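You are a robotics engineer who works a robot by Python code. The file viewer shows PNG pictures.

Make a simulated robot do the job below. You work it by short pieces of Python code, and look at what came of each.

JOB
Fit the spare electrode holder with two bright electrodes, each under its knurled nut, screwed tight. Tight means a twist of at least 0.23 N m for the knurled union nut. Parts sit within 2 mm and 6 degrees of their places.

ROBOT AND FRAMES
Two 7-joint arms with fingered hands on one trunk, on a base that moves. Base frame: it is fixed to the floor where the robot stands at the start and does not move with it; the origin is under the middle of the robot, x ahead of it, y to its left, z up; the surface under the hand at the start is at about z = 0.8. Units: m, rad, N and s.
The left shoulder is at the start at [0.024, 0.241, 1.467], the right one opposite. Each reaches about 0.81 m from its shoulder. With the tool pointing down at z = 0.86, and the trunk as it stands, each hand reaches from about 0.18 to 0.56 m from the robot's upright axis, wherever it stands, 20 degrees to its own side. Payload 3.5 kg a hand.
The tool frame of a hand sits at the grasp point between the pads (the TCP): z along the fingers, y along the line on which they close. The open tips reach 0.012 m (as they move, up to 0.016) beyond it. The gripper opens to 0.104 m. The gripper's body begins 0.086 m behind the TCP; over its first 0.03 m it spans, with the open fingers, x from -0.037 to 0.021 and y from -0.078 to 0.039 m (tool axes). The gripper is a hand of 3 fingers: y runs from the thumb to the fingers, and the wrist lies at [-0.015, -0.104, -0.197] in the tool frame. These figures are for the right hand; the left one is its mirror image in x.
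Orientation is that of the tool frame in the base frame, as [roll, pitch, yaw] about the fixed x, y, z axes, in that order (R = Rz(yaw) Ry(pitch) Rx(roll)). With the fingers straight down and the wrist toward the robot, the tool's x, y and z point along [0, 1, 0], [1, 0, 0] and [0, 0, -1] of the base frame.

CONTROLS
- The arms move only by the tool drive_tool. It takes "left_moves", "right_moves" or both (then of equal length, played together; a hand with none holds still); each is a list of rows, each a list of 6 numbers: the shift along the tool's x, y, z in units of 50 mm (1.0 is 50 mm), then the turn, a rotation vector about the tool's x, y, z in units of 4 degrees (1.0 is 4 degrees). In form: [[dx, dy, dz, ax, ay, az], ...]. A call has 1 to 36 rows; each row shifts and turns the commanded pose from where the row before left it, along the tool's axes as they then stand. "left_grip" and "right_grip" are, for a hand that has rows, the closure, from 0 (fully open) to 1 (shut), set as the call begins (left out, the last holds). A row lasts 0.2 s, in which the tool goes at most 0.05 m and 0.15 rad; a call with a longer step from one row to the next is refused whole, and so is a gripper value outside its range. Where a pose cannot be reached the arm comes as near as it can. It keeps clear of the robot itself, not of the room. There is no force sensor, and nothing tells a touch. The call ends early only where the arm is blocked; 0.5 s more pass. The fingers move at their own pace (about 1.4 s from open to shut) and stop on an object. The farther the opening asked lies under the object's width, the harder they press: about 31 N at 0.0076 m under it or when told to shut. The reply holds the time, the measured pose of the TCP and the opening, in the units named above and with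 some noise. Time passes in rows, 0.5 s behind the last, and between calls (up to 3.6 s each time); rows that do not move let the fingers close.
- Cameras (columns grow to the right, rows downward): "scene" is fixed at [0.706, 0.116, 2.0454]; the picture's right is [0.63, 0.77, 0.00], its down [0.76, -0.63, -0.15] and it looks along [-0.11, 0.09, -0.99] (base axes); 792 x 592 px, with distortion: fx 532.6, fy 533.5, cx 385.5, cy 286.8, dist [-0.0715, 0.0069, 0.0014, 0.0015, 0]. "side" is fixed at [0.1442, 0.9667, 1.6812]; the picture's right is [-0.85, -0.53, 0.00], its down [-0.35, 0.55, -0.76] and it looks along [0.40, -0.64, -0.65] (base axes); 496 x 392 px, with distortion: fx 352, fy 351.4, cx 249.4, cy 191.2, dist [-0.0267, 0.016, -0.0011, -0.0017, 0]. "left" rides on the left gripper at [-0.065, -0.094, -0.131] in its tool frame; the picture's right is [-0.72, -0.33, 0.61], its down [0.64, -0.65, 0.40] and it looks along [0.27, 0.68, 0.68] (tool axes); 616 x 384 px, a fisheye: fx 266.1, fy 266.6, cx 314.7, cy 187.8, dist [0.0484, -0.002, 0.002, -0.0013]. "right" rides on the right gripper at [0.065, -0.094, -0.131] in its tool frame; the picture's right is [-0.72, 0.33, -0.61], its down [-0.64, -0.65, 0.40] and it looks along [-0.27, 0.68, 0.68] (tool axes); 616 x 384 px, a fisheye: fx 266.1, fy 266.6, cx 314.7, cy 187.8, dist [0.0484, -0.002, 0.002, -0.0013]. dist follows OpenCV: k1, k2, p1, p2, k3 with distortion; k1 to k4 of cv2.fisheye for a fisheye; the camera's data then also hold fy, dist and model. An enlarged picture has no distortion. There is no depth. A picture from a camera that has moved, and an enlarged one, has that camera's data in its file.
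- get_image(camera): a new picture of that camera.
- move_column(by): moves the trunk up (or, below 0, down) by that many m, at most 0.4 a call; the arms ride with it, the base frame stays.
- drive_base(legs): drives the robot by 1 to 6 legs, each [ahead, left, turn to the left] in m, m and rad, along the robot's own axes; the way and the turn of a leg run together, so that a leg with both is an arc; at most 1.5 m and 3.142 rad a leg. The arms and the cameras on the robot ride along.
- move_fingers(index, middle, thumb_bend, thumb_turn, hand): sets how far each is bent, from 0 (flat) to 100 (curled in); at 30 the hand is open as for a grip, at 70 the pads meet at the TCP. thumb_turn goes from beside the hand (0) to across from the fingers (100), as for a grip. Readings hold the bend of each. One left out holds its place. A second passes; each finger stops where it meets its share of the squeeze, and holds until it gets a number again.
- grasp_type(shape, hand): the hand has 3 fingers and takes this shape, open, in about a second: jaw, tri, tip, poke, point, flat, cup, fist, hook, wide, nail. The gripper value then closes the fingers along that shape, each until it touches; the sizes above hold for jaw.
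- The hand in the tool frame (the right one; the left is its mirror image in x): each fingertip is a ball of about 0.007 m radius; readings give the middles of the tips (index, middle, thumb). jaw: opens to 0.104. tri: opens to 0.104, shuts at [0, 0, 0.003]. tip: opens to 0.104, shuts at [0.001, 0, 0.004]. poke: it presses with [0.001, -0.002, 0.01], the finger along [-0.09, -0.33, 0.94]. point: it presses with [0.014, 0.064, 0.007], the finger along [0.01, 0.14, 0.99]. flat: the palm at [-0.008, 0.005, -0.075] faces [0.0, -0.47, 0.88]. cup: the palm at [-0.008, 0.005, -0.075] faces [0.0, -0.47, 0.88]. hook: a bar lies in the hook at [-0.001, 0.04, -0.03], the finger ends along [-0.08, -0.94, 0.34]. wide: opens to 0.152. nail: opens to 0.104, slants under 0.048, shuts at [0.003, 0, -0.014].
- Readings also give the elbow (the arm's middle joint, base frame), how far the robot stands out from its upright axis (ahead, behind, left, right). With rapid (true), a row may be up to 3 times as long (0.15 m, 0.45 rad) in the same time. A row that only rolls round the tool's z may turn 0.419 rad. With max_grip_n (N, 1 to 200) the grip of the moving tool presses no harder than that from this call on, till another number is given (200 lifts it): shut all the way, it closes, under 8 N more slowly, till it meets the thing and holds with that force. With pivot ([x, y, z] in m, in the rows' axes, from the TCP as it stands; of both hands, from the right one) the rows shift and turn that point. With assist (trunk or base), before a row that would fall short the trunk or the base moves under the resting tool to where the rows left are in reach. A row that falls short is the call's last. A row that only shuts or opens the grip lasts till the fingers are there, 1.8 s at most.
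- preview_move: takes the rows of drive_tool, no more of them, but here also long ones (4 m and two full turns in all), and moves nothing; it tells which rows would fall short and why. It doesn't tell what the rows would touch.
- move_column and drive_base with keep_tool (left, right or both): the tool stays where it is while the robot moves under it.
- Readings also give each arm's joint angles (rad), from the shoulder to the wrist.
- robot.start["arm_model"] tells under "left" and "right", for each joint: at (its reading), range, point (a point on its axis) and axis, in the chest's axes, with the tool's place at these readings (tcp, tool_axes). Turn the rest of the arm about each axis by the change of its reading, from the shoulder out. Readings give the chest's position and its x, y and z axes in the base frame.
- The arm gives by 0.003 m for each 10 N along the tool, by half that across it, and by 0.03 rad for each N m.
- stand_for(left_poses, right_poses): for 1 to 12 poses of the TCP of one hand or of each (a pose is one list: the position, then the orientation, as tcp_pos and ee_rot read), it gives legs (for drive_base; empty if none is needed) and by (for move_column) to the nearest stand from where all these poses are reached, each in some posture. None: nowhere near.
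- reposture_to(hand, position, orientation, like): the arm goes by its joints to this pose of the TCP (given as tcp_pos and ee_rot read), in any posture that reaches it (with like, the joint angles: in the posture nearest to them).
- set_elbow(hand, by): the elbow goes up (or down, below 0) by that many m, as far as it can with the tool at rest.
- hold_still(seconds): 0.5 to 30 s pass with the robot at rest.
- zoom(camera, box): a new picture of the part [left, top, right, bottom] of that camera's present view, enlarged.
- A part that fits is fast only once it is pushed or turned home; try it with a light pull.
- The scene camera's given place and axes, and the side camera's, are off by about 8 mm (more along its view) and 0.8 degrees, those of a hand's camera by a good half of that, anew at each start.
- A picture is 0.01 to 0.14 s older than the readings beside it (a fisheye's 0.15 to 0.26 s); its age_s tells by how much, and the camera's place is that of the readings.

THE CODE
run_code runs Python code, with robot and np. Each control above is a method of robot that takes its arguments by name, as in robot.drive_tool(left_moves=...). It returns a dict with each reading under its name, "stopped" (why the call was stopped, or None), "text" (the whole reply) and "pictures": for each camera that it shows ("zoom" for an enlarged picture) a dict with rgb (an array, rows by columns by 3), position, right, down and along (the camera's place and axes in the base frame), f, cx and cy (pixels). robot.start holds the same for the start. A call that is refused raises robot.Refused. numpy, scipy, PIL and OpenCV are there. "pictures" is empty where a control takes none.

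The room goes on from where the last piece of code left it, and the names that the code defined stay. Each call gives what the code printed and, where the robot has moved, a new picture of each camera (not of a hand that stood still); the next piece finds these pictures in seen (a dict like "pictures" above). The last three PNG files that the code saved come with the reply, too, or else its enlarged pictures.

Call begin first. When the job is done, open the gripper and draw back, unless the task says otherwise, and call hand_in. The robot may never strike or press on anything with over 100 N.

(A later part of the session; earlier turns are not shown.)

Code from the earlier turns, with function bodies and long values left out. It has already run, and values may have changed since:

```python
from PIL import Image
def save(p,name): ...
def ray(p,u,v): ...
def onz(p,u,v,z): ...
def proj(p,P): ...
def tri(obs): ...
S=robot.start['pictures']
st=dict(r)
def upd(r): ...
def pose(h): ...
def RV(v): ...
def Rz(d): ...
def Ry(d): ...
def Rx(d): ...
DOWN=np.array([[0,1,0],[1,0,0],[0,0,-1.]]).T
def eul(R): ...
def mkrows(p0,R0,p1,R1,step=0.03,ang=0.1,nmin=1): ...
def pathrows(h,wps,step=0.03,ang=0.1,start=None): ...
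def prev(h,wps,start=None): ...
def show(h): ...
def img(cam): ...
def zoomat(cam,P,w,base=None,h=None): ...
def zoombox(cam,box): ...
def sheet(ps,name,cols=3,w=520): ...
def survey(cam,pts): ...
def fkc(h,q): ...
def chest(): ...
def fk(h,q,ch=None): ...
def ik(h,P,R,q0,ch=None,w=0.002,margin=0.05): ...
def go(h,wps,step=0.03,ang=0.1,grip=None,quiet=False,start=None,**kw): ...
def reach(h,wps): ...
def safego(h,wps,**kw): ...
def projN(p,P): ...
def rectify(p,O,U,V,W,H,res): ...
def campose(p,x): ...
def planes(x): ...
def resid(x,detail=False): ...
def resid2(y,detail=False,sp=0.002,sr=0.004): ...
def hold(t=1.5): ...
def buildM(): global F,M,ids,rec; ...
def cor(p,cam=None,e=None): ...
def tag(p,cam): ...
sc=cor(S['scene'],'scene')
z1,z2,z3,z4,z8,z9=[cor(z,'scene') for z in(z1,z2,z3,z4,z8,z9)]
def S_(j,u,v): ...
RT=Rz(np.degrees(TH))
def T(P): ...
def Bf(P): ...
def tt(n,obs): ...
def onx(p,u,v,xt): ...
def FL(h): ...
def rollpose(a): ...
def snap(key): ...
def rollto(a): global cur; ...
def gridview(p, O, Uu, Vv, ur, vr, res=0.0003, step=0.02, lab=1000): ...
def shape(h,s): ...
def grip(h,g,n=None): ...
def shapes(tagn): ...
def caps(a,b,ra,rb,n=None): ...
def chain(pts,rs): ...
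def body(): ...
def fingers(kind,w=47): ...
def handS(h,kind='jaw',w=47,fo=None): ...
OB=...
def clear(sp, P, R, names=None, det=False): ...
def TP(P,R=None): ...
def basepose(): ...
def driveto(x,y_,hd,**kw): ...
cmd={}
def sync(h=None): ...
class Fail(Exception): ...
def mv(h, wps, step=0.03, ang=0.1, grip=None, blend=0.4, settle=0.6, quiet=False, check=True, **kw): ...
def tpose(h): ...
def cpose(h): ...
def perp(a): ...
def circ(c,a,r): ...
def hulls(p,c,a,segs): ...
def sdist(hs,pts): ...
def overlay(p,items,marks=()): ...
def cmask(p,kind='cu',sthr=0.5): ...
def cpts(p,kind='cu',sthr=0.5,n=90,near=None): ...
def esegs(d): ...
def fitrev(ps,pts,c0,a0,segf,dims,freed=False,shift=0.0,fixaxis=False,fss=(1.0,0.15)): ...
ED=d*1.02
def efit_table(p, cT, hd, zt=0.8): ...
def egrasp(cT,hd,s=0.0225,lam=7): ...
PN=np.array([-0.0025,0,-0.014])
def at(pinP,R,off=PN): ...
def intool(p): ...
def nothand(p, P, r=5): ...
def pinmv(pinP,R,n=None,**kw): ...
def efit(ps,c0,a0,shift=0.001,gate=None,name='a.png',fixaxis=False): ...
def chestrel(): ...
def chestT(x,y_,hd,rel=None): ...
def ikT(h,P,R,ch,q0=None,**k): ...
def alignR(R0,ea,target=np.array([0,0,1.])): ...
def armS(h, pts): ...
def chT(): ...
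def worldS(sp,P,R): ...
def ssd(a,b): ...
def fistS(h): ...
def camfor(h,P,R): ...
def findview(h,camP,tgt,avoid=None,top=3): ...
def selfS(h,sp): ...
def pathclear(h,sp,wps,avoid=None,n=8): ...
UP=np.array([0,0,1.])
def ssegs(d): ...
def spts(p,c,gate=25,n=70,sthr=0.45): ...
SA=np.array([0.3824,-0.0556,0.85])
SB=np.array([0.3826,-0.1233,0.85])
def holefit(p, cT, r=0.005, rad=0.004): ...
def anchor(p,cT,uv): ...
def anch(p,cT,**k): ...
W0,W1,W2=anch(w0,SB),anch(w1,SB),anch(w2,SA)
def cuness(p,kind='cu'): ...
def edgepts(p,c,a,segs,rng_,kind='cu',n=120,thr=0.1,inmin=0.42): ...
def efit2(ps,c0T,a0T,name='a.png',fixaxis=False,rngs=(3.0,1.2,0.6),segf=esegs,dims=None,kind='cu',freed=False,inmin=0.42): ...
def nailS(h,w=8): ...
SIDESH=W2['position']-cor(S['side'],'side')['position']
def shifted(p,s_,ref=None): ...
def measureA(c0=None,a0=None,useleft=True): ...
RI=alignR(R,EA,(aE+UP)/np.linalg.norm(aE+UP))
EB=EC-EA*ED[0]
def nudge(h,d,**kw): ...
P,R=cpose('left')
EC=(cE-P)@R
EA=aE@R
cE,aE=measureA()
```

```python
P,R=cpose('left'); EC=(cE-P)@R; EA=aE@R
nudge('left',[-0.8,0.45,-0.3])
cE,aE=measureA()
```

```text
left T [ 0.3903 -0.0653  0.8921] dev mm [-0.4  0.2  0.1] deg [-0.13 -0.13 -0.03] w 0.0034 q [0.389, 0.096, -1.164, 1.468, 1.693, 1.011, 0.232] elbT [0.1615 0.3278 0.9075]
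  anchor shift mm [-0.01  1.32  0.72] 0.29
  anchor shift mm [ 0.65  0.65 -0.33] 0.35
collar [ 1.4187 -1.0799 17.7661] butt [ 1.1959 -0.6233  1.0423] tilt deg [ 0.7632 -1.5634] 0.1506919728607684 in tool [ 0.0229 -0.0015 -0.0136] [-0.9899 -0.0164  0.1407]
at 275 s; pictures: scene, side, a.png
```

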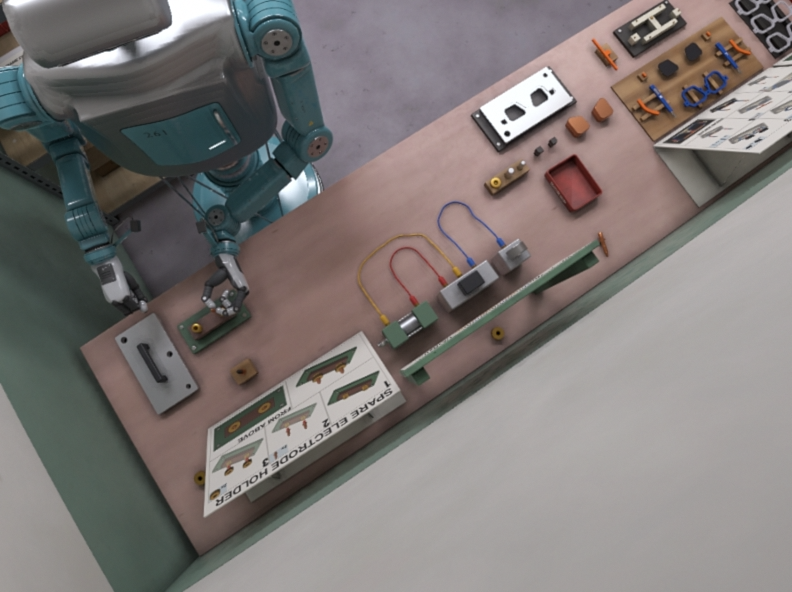

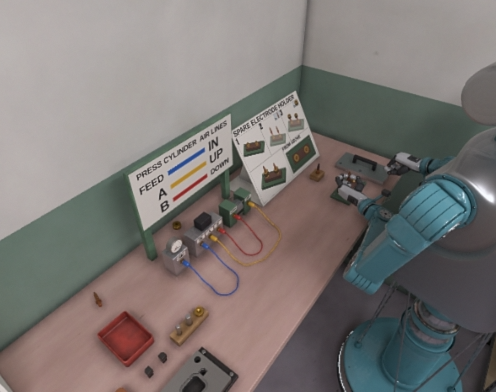

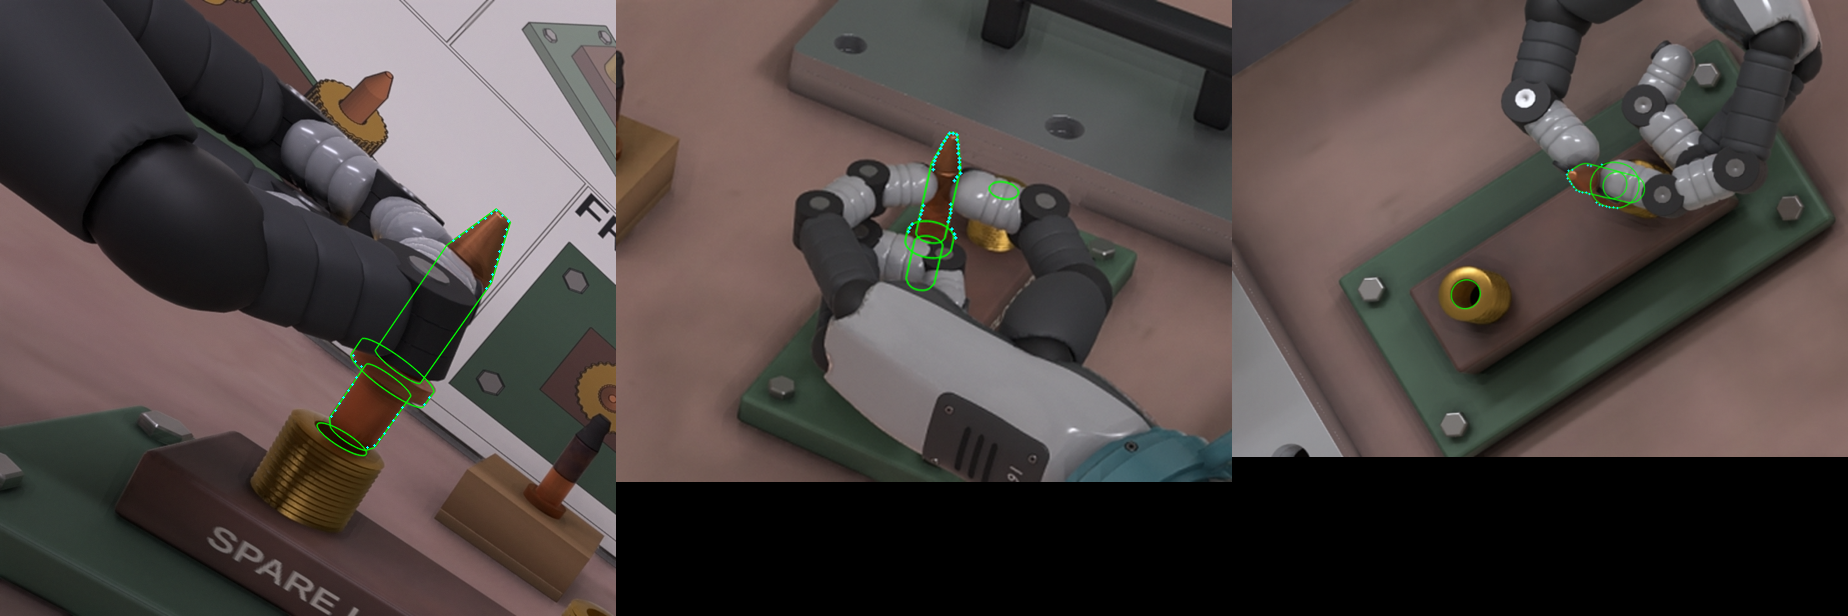

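```python
nudge('left',[-0.5,0.35,-1.0])
cE,aE=measureA(cE,aE)
```

```text
left T [ 0.3896 -0.0662  0.8906] dev mm [-0.6 -1.  -0.4] deg [-0.13 -0.13 -0.03] w 0.0034 q [0.389, 0.093, -1.166, 1.459, 1.689, 1.011, 0.239] elbT [0.1604 0.3287 0.9072]
  anchor shift mm [-0.    1.24  0.71] 0.25
  anchor shift mm [ 0.71  0.61 -0.34] 0.35
collar [ 0.7972 -1.5432 16.0926] butt [ 0.4454 -0.8366 -0.6203] tilt deg [ 1.2048 -2.4199] 0.14442900910655343 in tool [ 0.0236 -0.002  -0.013 ] [-0.9874 -0.0165  0.1574]
at 276 s; pictures: scene, side, a.png
```

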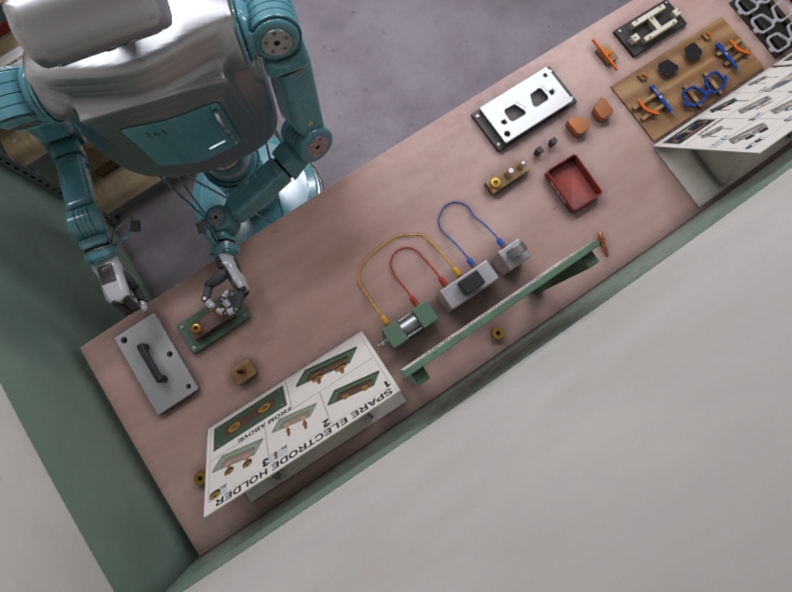

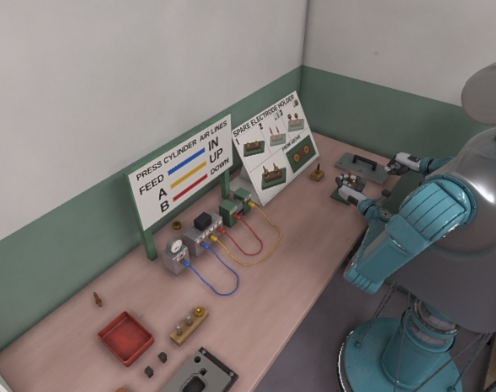

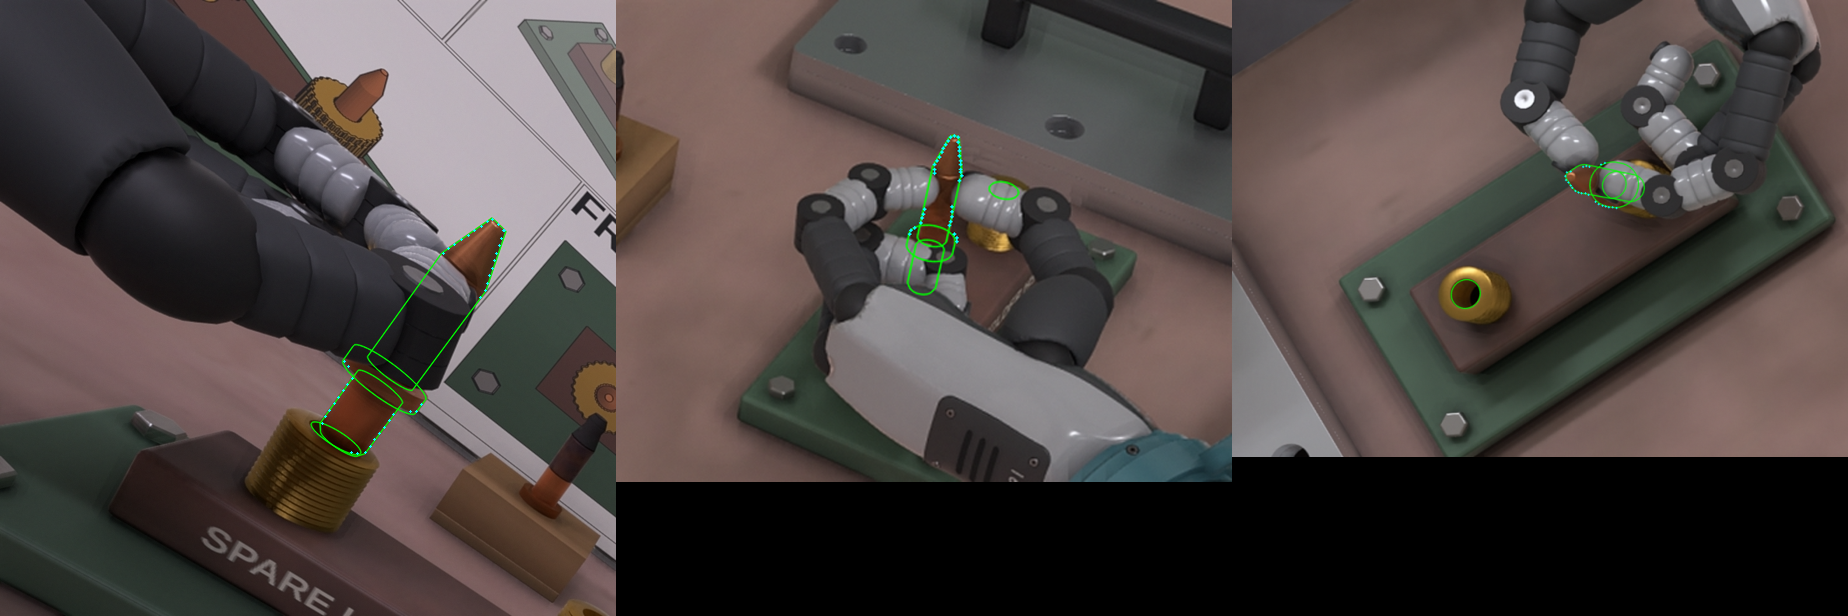

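```python
RSH=Bf(np.array([-0.02,1.33,0.7])*1e-3)
def measureA(c0=None,a0=None):
    P,R=cpose('left')
    w1=shifted(zoomat('right',Bf(SA+[0,0,0.015]),110),RSH,SA)
    w2=shifted(zoomat('side',Bf(c0+[0,0,0.0]),44),SIDESH,SB)
    w3=anch(zoomat('scene',Bf(SA+[0,-0.03,0.02]),70),SB)
    cE,aE,e=efit2([w1,w2,w3],c0,a0)
    print('collar',(cE-SA)*1000,'butt',(cE-aE*ED[0]-SA)*1000,'tilt deg',np.degrees(aE[:2]),e,'in tool',(cE-P)@R,aE@R)
    return cE,aE
nudge('left',[-0.7,1.3,-0.7]); nudge('left',[-0.3,0.6,-2.5],step=0.0015)
cE,aE=measureA(cE+[-0.001,0.0015,-0.003],aE)
```

```text
left T [ 0.3887 -0.0639  0.8897] dev mm [-0.8 -0.1 -0.6] deg [-0.13 -0.13 -0.03] w 0.0034 q [0.384, 0.099, -1.166, 1.466, 1.686, 1.012, 0.243] elbT [0.1589 0.33   0.9072]
left T [ 0.3895 -0.0633  0.8875] dev mm [ 0.4 -0.  -0.3] deg [-0.23 -0.18 -0.03] w 0.0034 q [0.384, 0.098, -1.168, 1.454, 1.679, 1.012, 0.253] elbT [0.1589 0.33   0.9072]
  anchor shift mm [ 0.71  0.61 -0.34] 0.35
collar [ 0.1449  0.5252 12.483 ] butt [ 0.067   0.7898 -4.2463] tilt deg [ 0.2671 -0.9062] 0.1656692970461856 in tool [ 0.024  -0.0016 -0.0131] [-0.9918 -0.0186  0.1267]
at 278 s; pictures: scene, left, side, a.png
```

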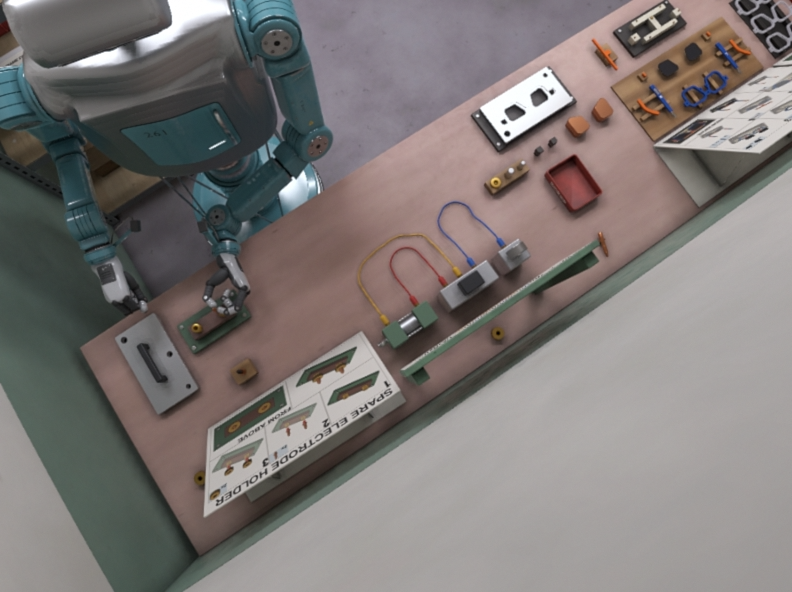

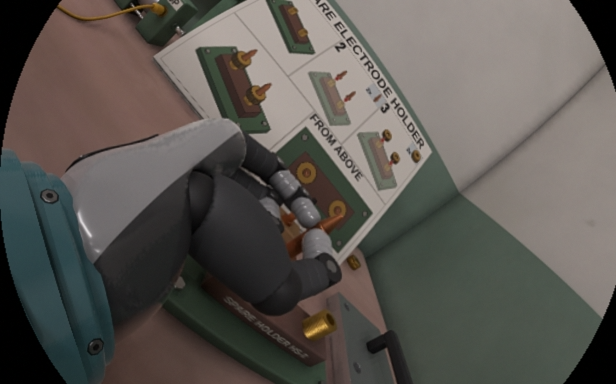

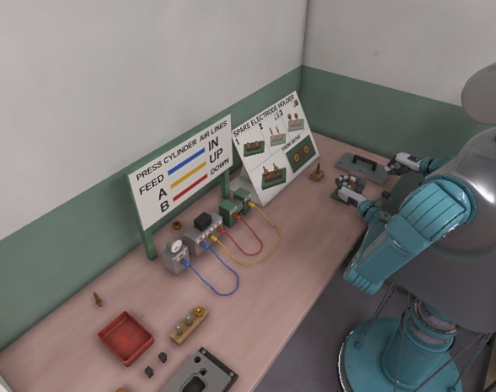

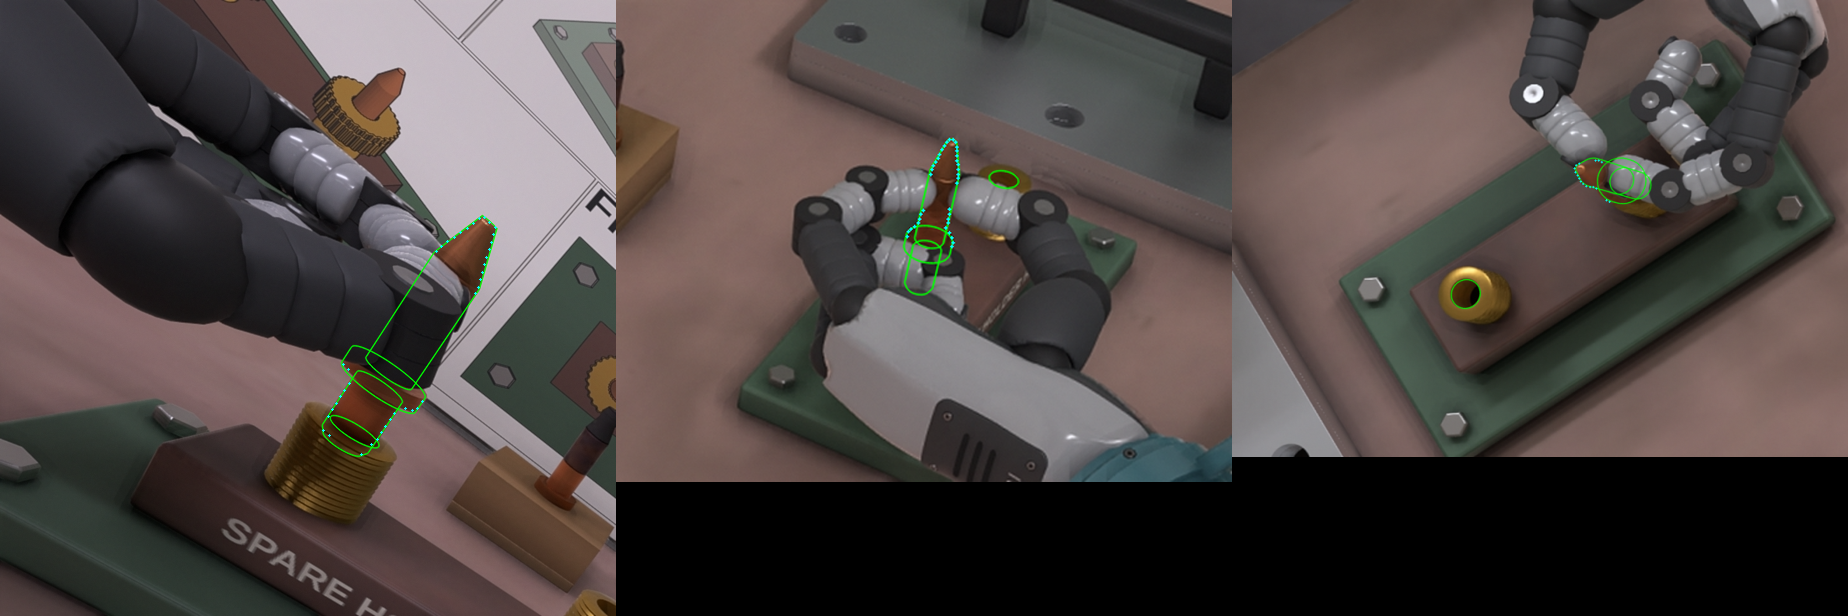

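```python
nudge('left',[0,0,-6],step=0.0015)
cE,aE=measureA(cE+[0,0,-0.006],aE)
if cE[2]-0.85<0.008:
    dz=(cE[2]-0.85)*1000
    nudge('left',[0,0,-dz],step=0.0015)
    cE,aE=measureA(cE+[0,0,-dz/1000],aE)
```

```text
left T [ 0.3888 -0.0635  0.8828] dev mm [-0.3 -0.3  1. ] deg [-0.13 -0.13 -0.03] w 0.0034 q [0.384, 0.094, -1.173, 1.431, 1.667, 1.016, 0.276] elbT [0.1589 0.3306 0.9076]
  anchor shift mm [ 0.71  0.61 -0.34] 0.35
collar [-0.092   0.0495  7.3512] butt [-0.0914  0.1702 -9.3799] tilt deg [-0.0021 -0.4132] 0.14943536892313808 in tool [ 0.0232 -0.0021 -0.0127] [-0.993  -0.0188  0.1169]
left T [ 0.3897 -0.0625  0.8751] dev mm [0.5 0.8 0.7] deg [-0.23 -0.18 -0.03] w 0.0034 q [0.386, 0.091, -1.176, 1.4, 1.649, 1.018, 0.309] elbT [0.1621 0.3257 0.906 ]
  anchor shift mm [ 0.71  0.61 -0.34] 0.35
collar [ 0.4753  0.382  -0.1505] butt [  0.4988   0.2812 -16.8817] tilt deg [-0.0804  0.3453] 0.20236514684377643 in tool [ 0.0233 -0.0014 -0.0127] [-0.9944 -0.0138  0.1047]
at 282 s; pictures: scene, left, side, a.png
```

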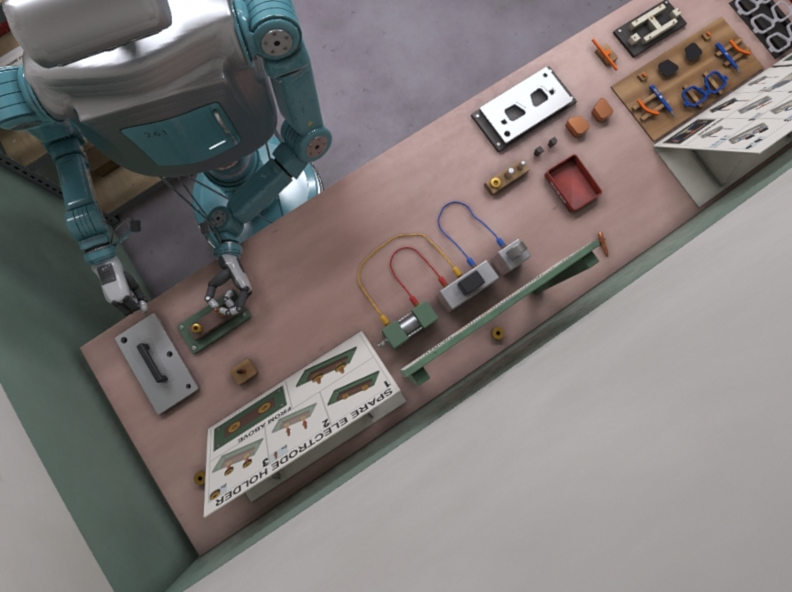

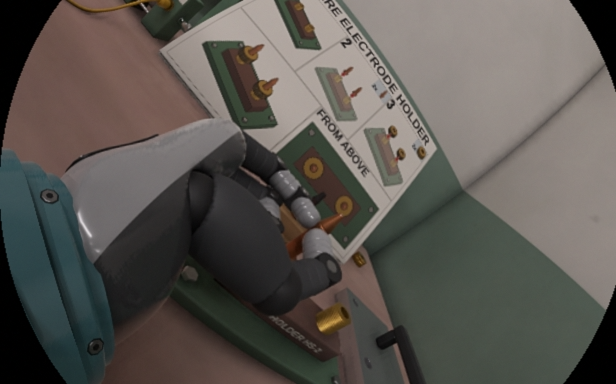

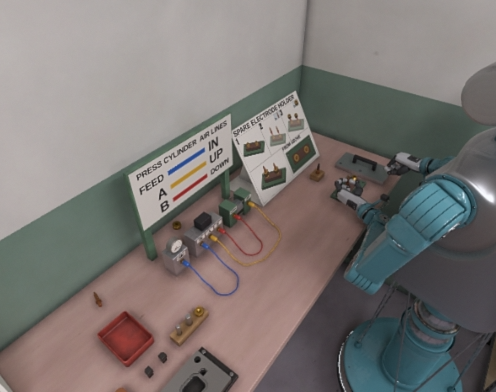

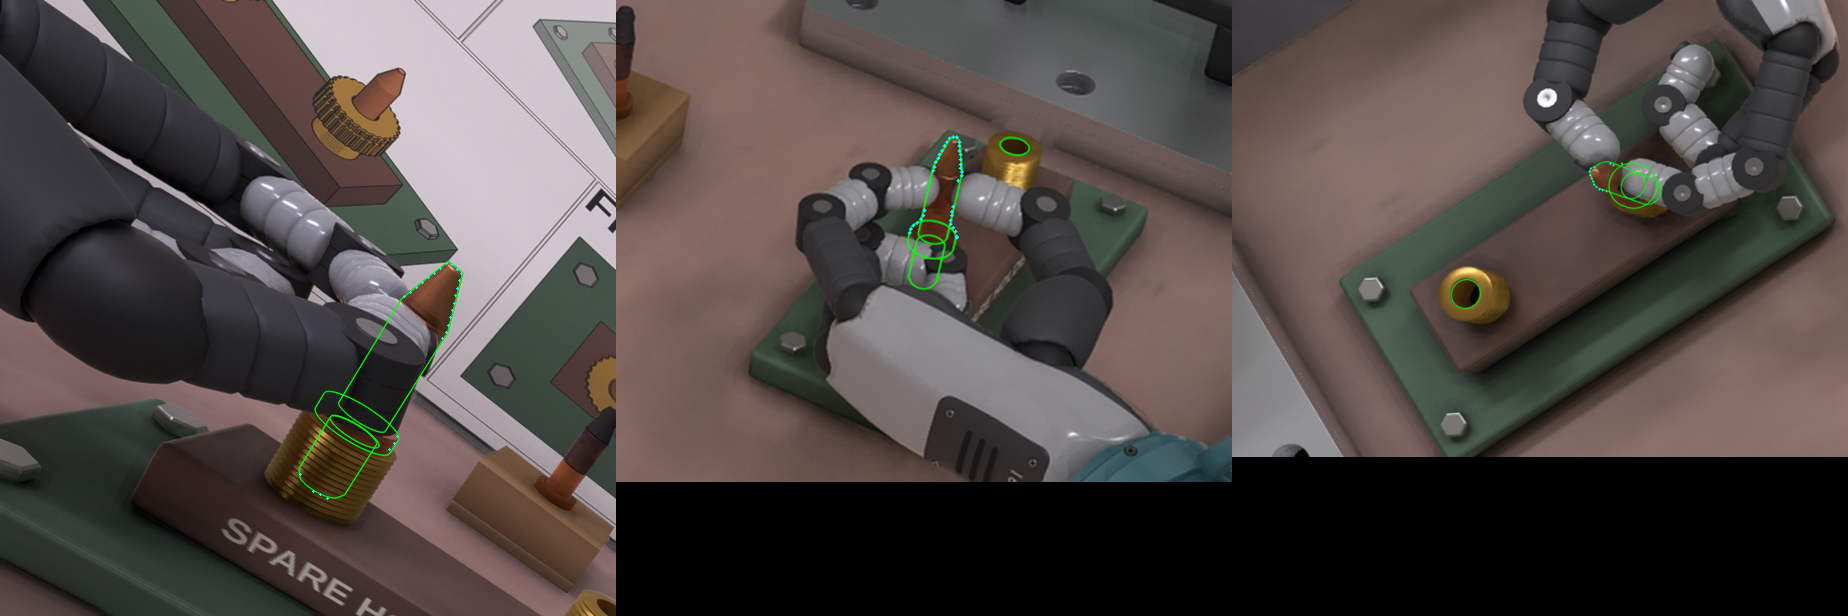

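```python
nudge('left',[0,0,-1.2],step=0.001)
grip('left',0.68); hold(0.6); print(st['left_width'],st['left_fingertips'])
P,R=cpose('left')
mv('left',[(P+[0,0,0.045],R),(P+[0,0,0.07]-R[:,2]*0.05,R)],step=0.008)
cE,aE=measureA(SA+[0,0,0.0],UP)
```

```text
left T [ 0.3899 -0.0628  0.8736] dev mm [0.7 0.4 0.4] deg [-0.13 -0.13 -0.03] w 0.0034 q [0.386, 0.089, -1.176, 1.395, 1.648, 1.018, 0.312] elbT [0.1621 0.3257 0.906 ]
0.0325 [[-0.0019, 0.0231, -0.0134], [0.0083, -0.0033, -0.0471], [-0.0015, -0.0236, -0.0149]]
left T [ 0.367  -0.0179  0.9363] dev mm [ 1.1  1.5 -1.4] deg [-0.13 -0.13 -0.03] w 0.0325 q [0.286, 0.251, -1.136, 1.826, 1.772, 1.026, 0.026] elbT [0.1446 0.3831 0.9046]
  anchor shift mm [ 0.71  0.61 -0.34] 0.35
collar [ 0.9175  0.4769 -0.5127] butt [  1.208    0.5187 -17.2417] tilt deg [-0.9947 -0.1431] 0.14445925301307308 in tool [ 0.0916 -0.0006  0.03  ] [-0.9939 -0.0315  0.1059]
at 289 s; pictures: scene, left, side, a.png
```

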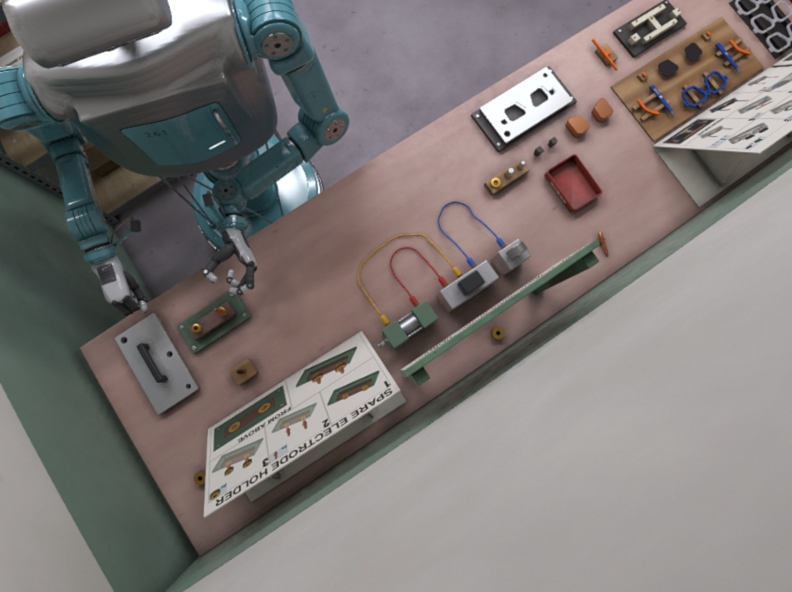

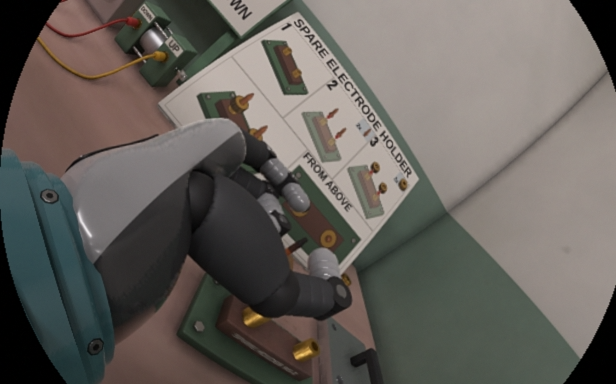

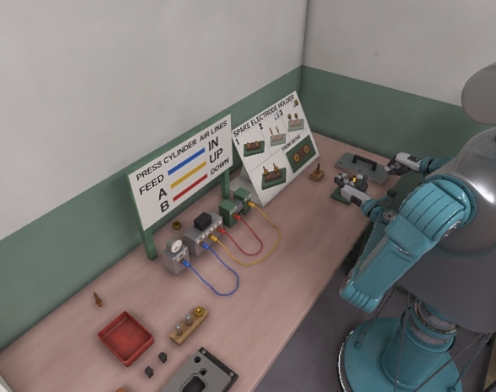

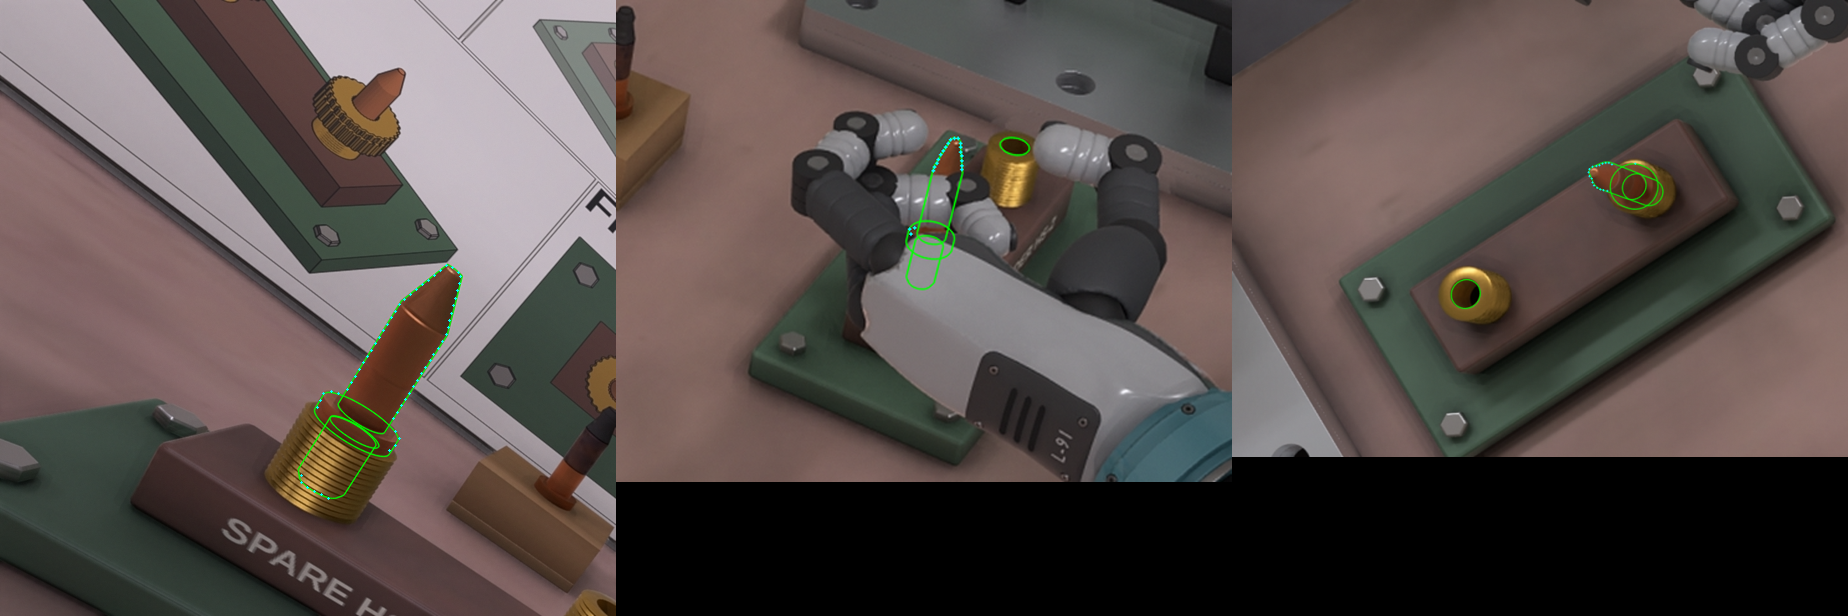

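```python
def bb(p,uvs,z_):
    X=np.array([T(onz(p,u,v,z_)) for u,v in uvs]); return X.min(0)[:2],X.max(0)[:2]
print('fixture',bb(sc,[(471,116),(498,153),(577,102),(549,66)],0.82))
print('pins',bb(z4,[(117,360),(150,406),(306,298),(275,255)],0.82),T(onz(z4,228,302,0.86)))
print('tray',bb(z4,[(365,320),(483,477),(608,388),(493,232)],0.83))
print('pegs',bb(z4,[(322,225),(420,170)],0.83),'orange',bb(z4,[(455,110),(660,45),(505,163)],0.83))
print('board2',T(onz(sc,654,146,0.8)),T(onz(sc,699,207,0.8)),'wood',T(onz(sc,611,87,0.8)))
print('plate',bb(sc,[(116,335),(157,415),(199,391),(156,313)],0.82),bb(sc,[(138,345),(166,382)],0.86))
OB.update({'fixture':[0.27,0.39,0.70,0.94,0.8,0.845],'pins':[0.46,0.51,0.64,0.77,0.8,0.875],'tray':[0.53,0.68,0.76,0.89,0.8,0.84],'pegs':[0.44,0.5,0.78,1.05,0.8,0.85],'board2':[0.65,0.82,0.98,1.5,0.8,1.1],'elA':[0.375,0.39,-0.063,-0.048,0.8,0.897]})
E2c=np.array([0.731,0.7925,0]); hd2=-19.4
for h in('left','right'):
    for lean in(0,3,6):
        R=Rz(hd2+90)@Rx(lean)@DOWN; pn=PN*[1 if h=='left' else -1,1,1]
        P=E2c+Rz(hd2)@[0.024,0,0]+[0,0,0.807]-R@pn
        print(h,lean,clear(nailS(h,24),P,R,det=True))
    R=Rz(hd2+90)@Rx(3)@DOWN; P=E2c+Rz(hd2)@[0.024,0,0]+[0,0,0.807]-R@pn
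    for b in ([(0.0,0.55,-40),(0.02,0.6,-45),(0.02,0.55,-30)] if h=='left' else [(0,0.8,40),(0.02,0.8,45),(0.02,0.85,30)]):
        q,e,pts=ikT(h,P,R,chestT(*b),q0=[0.9,0.3,-0.3,0.6,0,-1.2,1.5 if h=='left' else -1.0]); print(b,round(e,4),np.round(q,2),pts[3],pts[5],clear(armS(h,pts),np.zeros(3),np.eye(3),det=True))
```

```text
fixture (array([0.2973, 0.7021]), array([0.4166, 0.9512]))
pins (array([0.462 , 0.6262]), array([0.4969, 0.7428])) [0.4775 0.6851 0.86  ]
tray (array([0.5241, 0.7587]), array([0.6413, 0.8545]))
pegs (array([0.4642, 0.7725]), array([0.4688, 0.8416])) orange (array([0.4499, 0.8818]), array([0.4934, 1.0097]))
board2 [0.6138 1.0578 0.8   ] [0.8028 1.0541 0.8   ] wood [0.4256 1.0651 0.8   ]
plate (array([ 0.2827, -0.3092]), array([ 0.5017, -0.1925])) (array([ 0.3439, -0.2515]), array([ 0.4501, -0.2392]))
left 0 {'sign': 27.7, 'wall': 15.9, 'table': -0.5}
left 3 {'sign': 24.1, 'wall': 9.3, 'table': -0.5}
left 6 {'sign': 20.9, 'wall': 3.0, 'table': -0.6}
(0.0, 0.55, -40) 0.0 [ 0.66  0.75 -0.07  0.92  0.02 -1.58  1.53] [0.4418 0.7579 1.0193] [0.7115 0.6886 0.9909] {'sign': 25.6}
(0.02, 0.6, -45) 0.0 [ 0.47  0.73  0.08  1.15  0.01 -1.73  1.59] [0.4526 0.7946 0.9969] [0.7115 0.6886 0.9909] {'sign': 25.6}
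(0.02, 0.55, -30) 0.0 [ 0.85  0.56 -0.24  0.84 -0.07 -1.58  1.54] [0.4427 0.7606 1.0209] [0.7115 0.6886 0.9909] {'sign': 25.6}
right 0 {'sign': 16.3, 'legL': 28.6, 'wall': 21.2, 'table': -0.5}
right 3 {'sign': 15.2, 'legL': 25.4, 'wall': 17.8, 'table': -0.5}
right 6 {'sign': 15.4, 'legL': 22.3, 'wall': 11.4, 'table': -0.4}
(0, 0.8, 40) 0.0 [ 0.95  0.54  0.37  0.53  0.7  -1.3  -1.28] [0.4705 0.665  1.0443] [0.7446 0.6771 0.9891] {'sign': 10.9, 'legL': 25.9, 'wall': 22.4}
(0.02, 0.8, 45) 0.0 [ 0.66  0.55  0.54  0.92  0.74 -1.44 -1.17] [0.4652 0.664  0.9949] [0.7447 0.6771 0.9891] {'sign': 10.8, 'legL': 26.0, 'wall': 22.3}
(0.02, 0.85, 30) 0.0001 [ 1.11  0.45  0.29  0.34  0.66 -1.26 -1.38] [0.4764 0.6766 1.0694] [0.7445 0.6771 0.9892] {'sign': 12.5, 'legL': 27.1, 'wall': 22.5}
at 289 s; pictures: none, as the robot has not moved
```

```python
OB['fixture']=[0.29,0.42,0.70,0.955,0.8,0.845]; OB['pins']=[0.455,0.5,0.62,0.745,0.8,0.875]; OB['board2']=[0.61,0.82,1.05,1.5,0.8,1.1]
P,R=cpose('left'); mv('left',[(P+[0.02,0.1,0.06],R)])
P,R=cpose('right'); mv('right',[(P+[0.03,0.0,0.08],R)])
r=upd(robot.move_column(by=0.09)); hold(0.8); sync()
def repost(h,P,R,q0):
    q,e,pts=ikT(h,P,R,chT(),q0=q0); qa=np.array(st[h+'_joint angles']); cl=[]
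    for s_ in np.linspace(0,1,9):
        p,Rr,pts,_=fk(h,qa+(q-qa)*s_,chT()); cl.append(round(1000*min(clear(handS(h,'jaw',100),p,Rr),clear(armS(h,pts),np.zeros(3),np.eye(3)))))
    print('repost',q,e,cl)
    if min(cl)<30 or e>0.002: raise Fail('clearance')
    upd(robot.reposture_to(hand=h,position=[float(v) for v in Bf(P)],orientation=eul(RT@R),like=[float(v) for v in q])); hold(0.8); sync(h); print(tpose(h)[0],st[h+'_joint angles'],T(st[h+'_elbow']))
repost('left',np.array([0.46,0.18,1.0]),Rz(-15)@Ry(-20)@DOWN,[0.3,0.4,-0.4,2.0,0.1,-1.2,0.6])
```

```text
left T [0.3875 0.0825 0.9987] dev mm [1.2 1.2 1.6] deg [-0.06  0.05 -0.08] w 0.0325 q [0.232, 0.586, -1.007, 2.243, 1.993, 1.016, -0.099] elbT [0.1595 0.4784 0.9371]
right T [ 0.3094 -0.2082  0.9453] dev mm [-1.   1.2  0.5] deg [ 0.12  0.04 -0.05] w 0.096 q [-0.026, 0.248, -0.077, 2.485, 0.028, -1.141, 0.234] elbT [-0.109  -0.1687  0.9045]
repost [ 0.2539  0.402  -0.4292  2.2248 -0.089  -1.3631  0.6205] 1.0544198462010651e-05 [192, 188, 184, 181, 179, 173, 153, 170, 158]
[0.4602 0.1807 0.9994] [0.26, 0.412, -0.436, 2.222, -0.086, -1.358, 0.63] [0.1627 0.4394 1.0174]
at 299 s; pictures: scene, right, left, side
```

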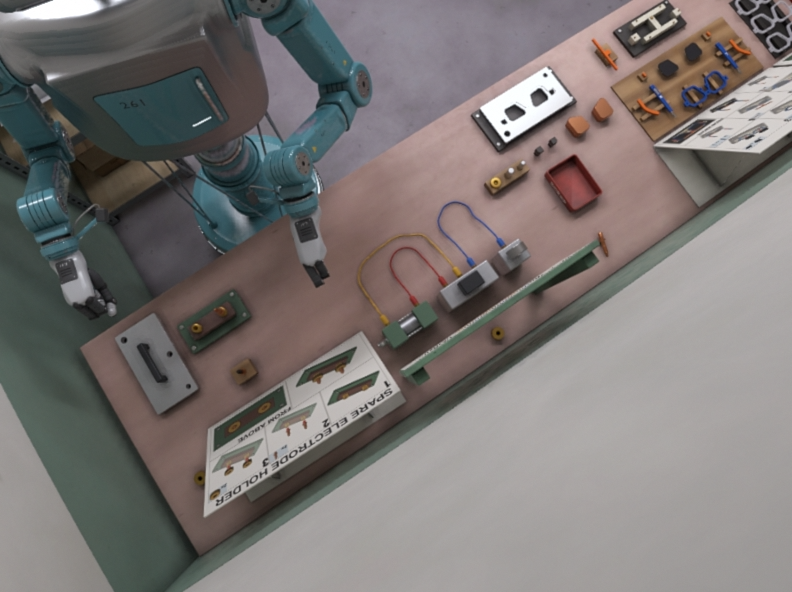

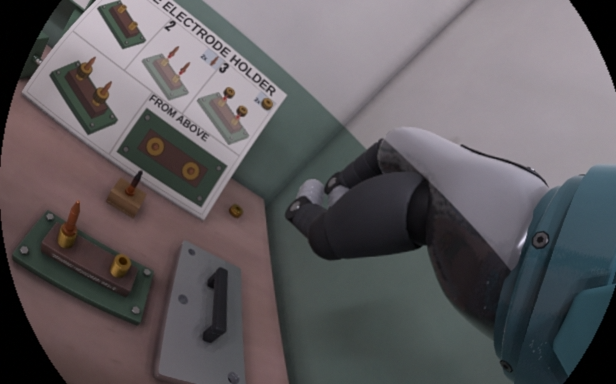

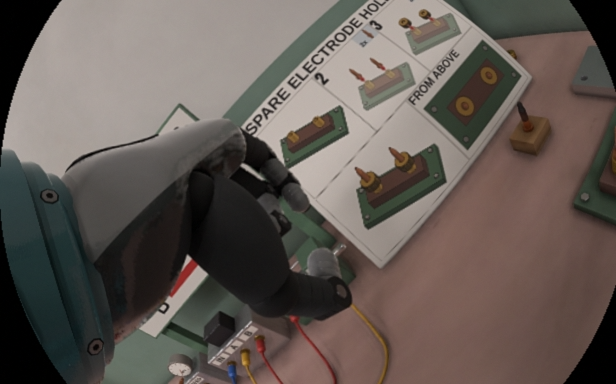

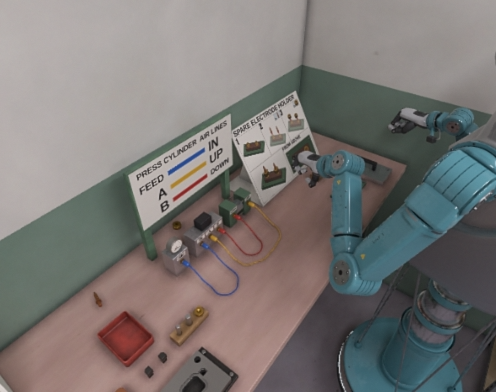

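```python
driveto(-0.03,0.58,-38); driveto(0.01,0.58,-38); sync()
for h in('left','right'): print(h,tpose(h)[0],T(st[h+'_elbow']))
W=[([0.55,0.62,1.0],Rz(0)@Ry(-10)@DOWN),([0.62,0.78,0.97],Rz(45)@DOWN)]
print(pathclear('left',nailS('left',35),W))
mv('left',W)
ze1=zoomat('left',Bf([0.744,0.787,0.807]),100)
```

```text
base [ -0.0353   0.5687 -38.7091] [] [0.533, 0.24, 0.42, 0.363]
base [  0.0116   0.5842 -37.9643] [] [0.533, 0.24, 0.42, 0.363]
left [0.5121 0.4332 1.0001] [0.3243 0.783  1.0144]
right [0.2347 0.1225 1.0355] [-0.1395  0.3104  0.9919]
[136, 131, 125, 113, 106, 102, 99, 99, 99, 98, 104, 116, 126, 128, 123, 107]
left T [0.6197 0.7808 0.9699] dev mm [-0.3  0.8 -0.1] deg [ 0.14  0.43 -0.16] w 0.0325 q [0.138, 0.476, 0.36, 2.004, -0.154, -1.927, 1.009] elbT [0.3226 0.8315 1.0309]
at 310 s; pictures: scene, right, left, side, 677_zoom.png
```

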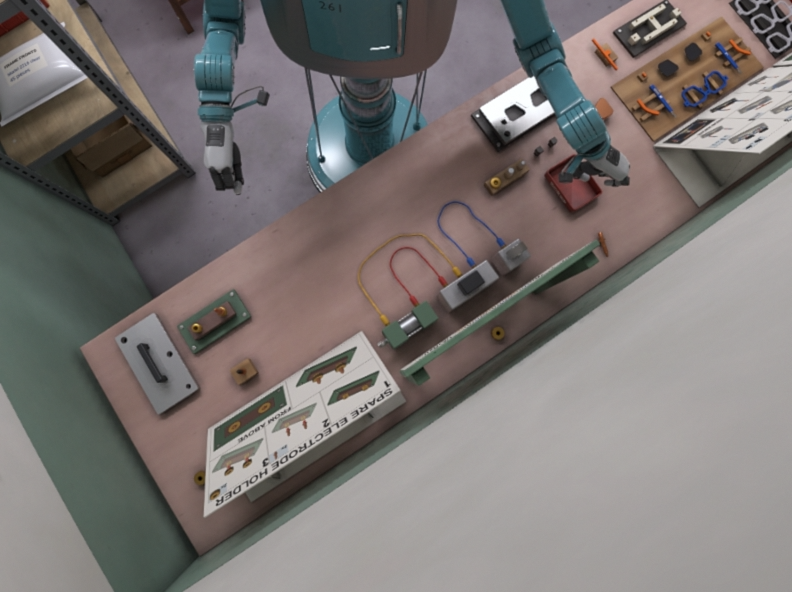

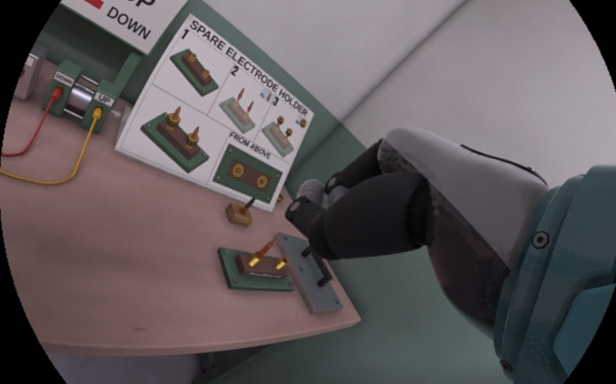

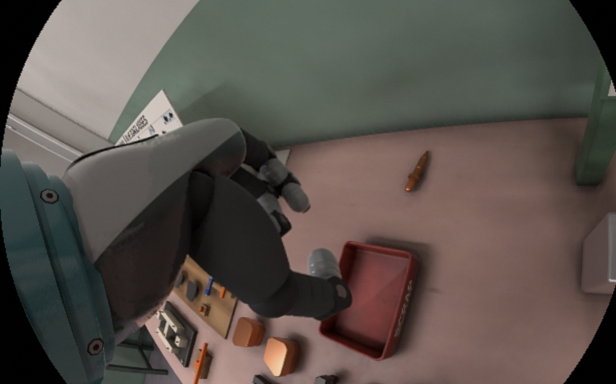

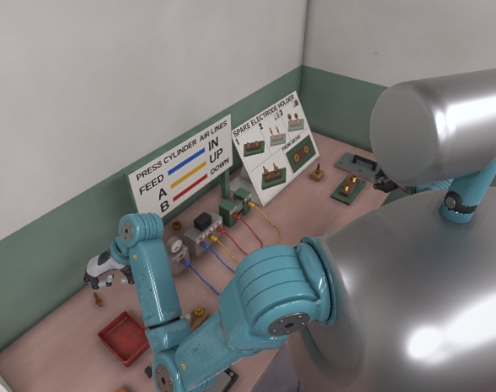

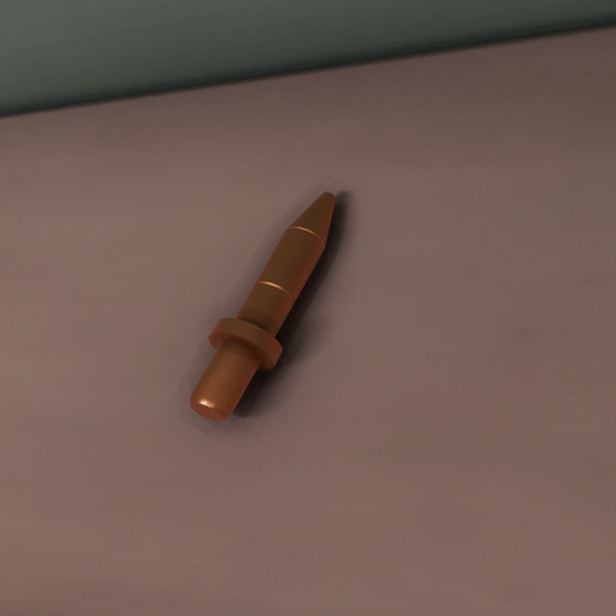

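```python
o=efit_table(ze1,[0.731,0.7925,0.808],-19.4); print(o[:4]); Image.fromarray(o[4]).save('a.png')
print('table back',T(onz(ze1,0,119,0.8)),T(onz(ze1,615,28,0.8)))
pl=cor(seen['left'],'left'); print('leg',T(onz(pl,576,182,0.8)),T(onz(pl,602,184,0.8)))
c2,hd2=o[0],o[2]
GR=Rz(hd2+90)@DOWN; pin=np.array([c2[0],c2[1],0])+Rz(hd2)@[0.023,0,0]
W=[at(pin+[-0.04,0.02,0.93],GR),at(pin+[-0.01,0.005,0.88],GR),at(pin+[0,0,0.84],GR),at(pin+[0,0,0.806],GR)]
print(pathclear('left',nailS('left',30),W,n=4))
print(robot.preview_move(left_moves=pathrows('left',[TP(*w) for w in W],0.02,0.1,cmd['left']))['text'])
```

```text
(array([0.7353, 0.7948, 0.8077]), array([ 0.9548, -0.2797, -0.1008]), np.float64(-16.329292405260173), 0.11619698236261575)
table back [0.8171 0.8828 0.8   ] [0.8174 0.7274 0.8   ]
leg [0.7356 0.6022 0.8   ] [0.7335 0.5724 0.8   ]
[71, 44, 39, 45, 38, 30, 23, 15, 13, 10, 8, 5, 5, 5, 5, -1]
left hand would fall short: row 14, 15 (row 14: the arm is stretched; short by 0.012 m and 0.0 rad; the last pose is in reach with the trunk moved by -0.1 m; with assist the robot looks for a place from which the rows are in reach)
left fingertips at the last pose, as now bent (base frame): [[0.828, 0.744, 0.805], [0.809, 0.724, 0.839], [0.811, 0.699, 0.807]]
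at 310 s; pictures: scene, side, a.png
```

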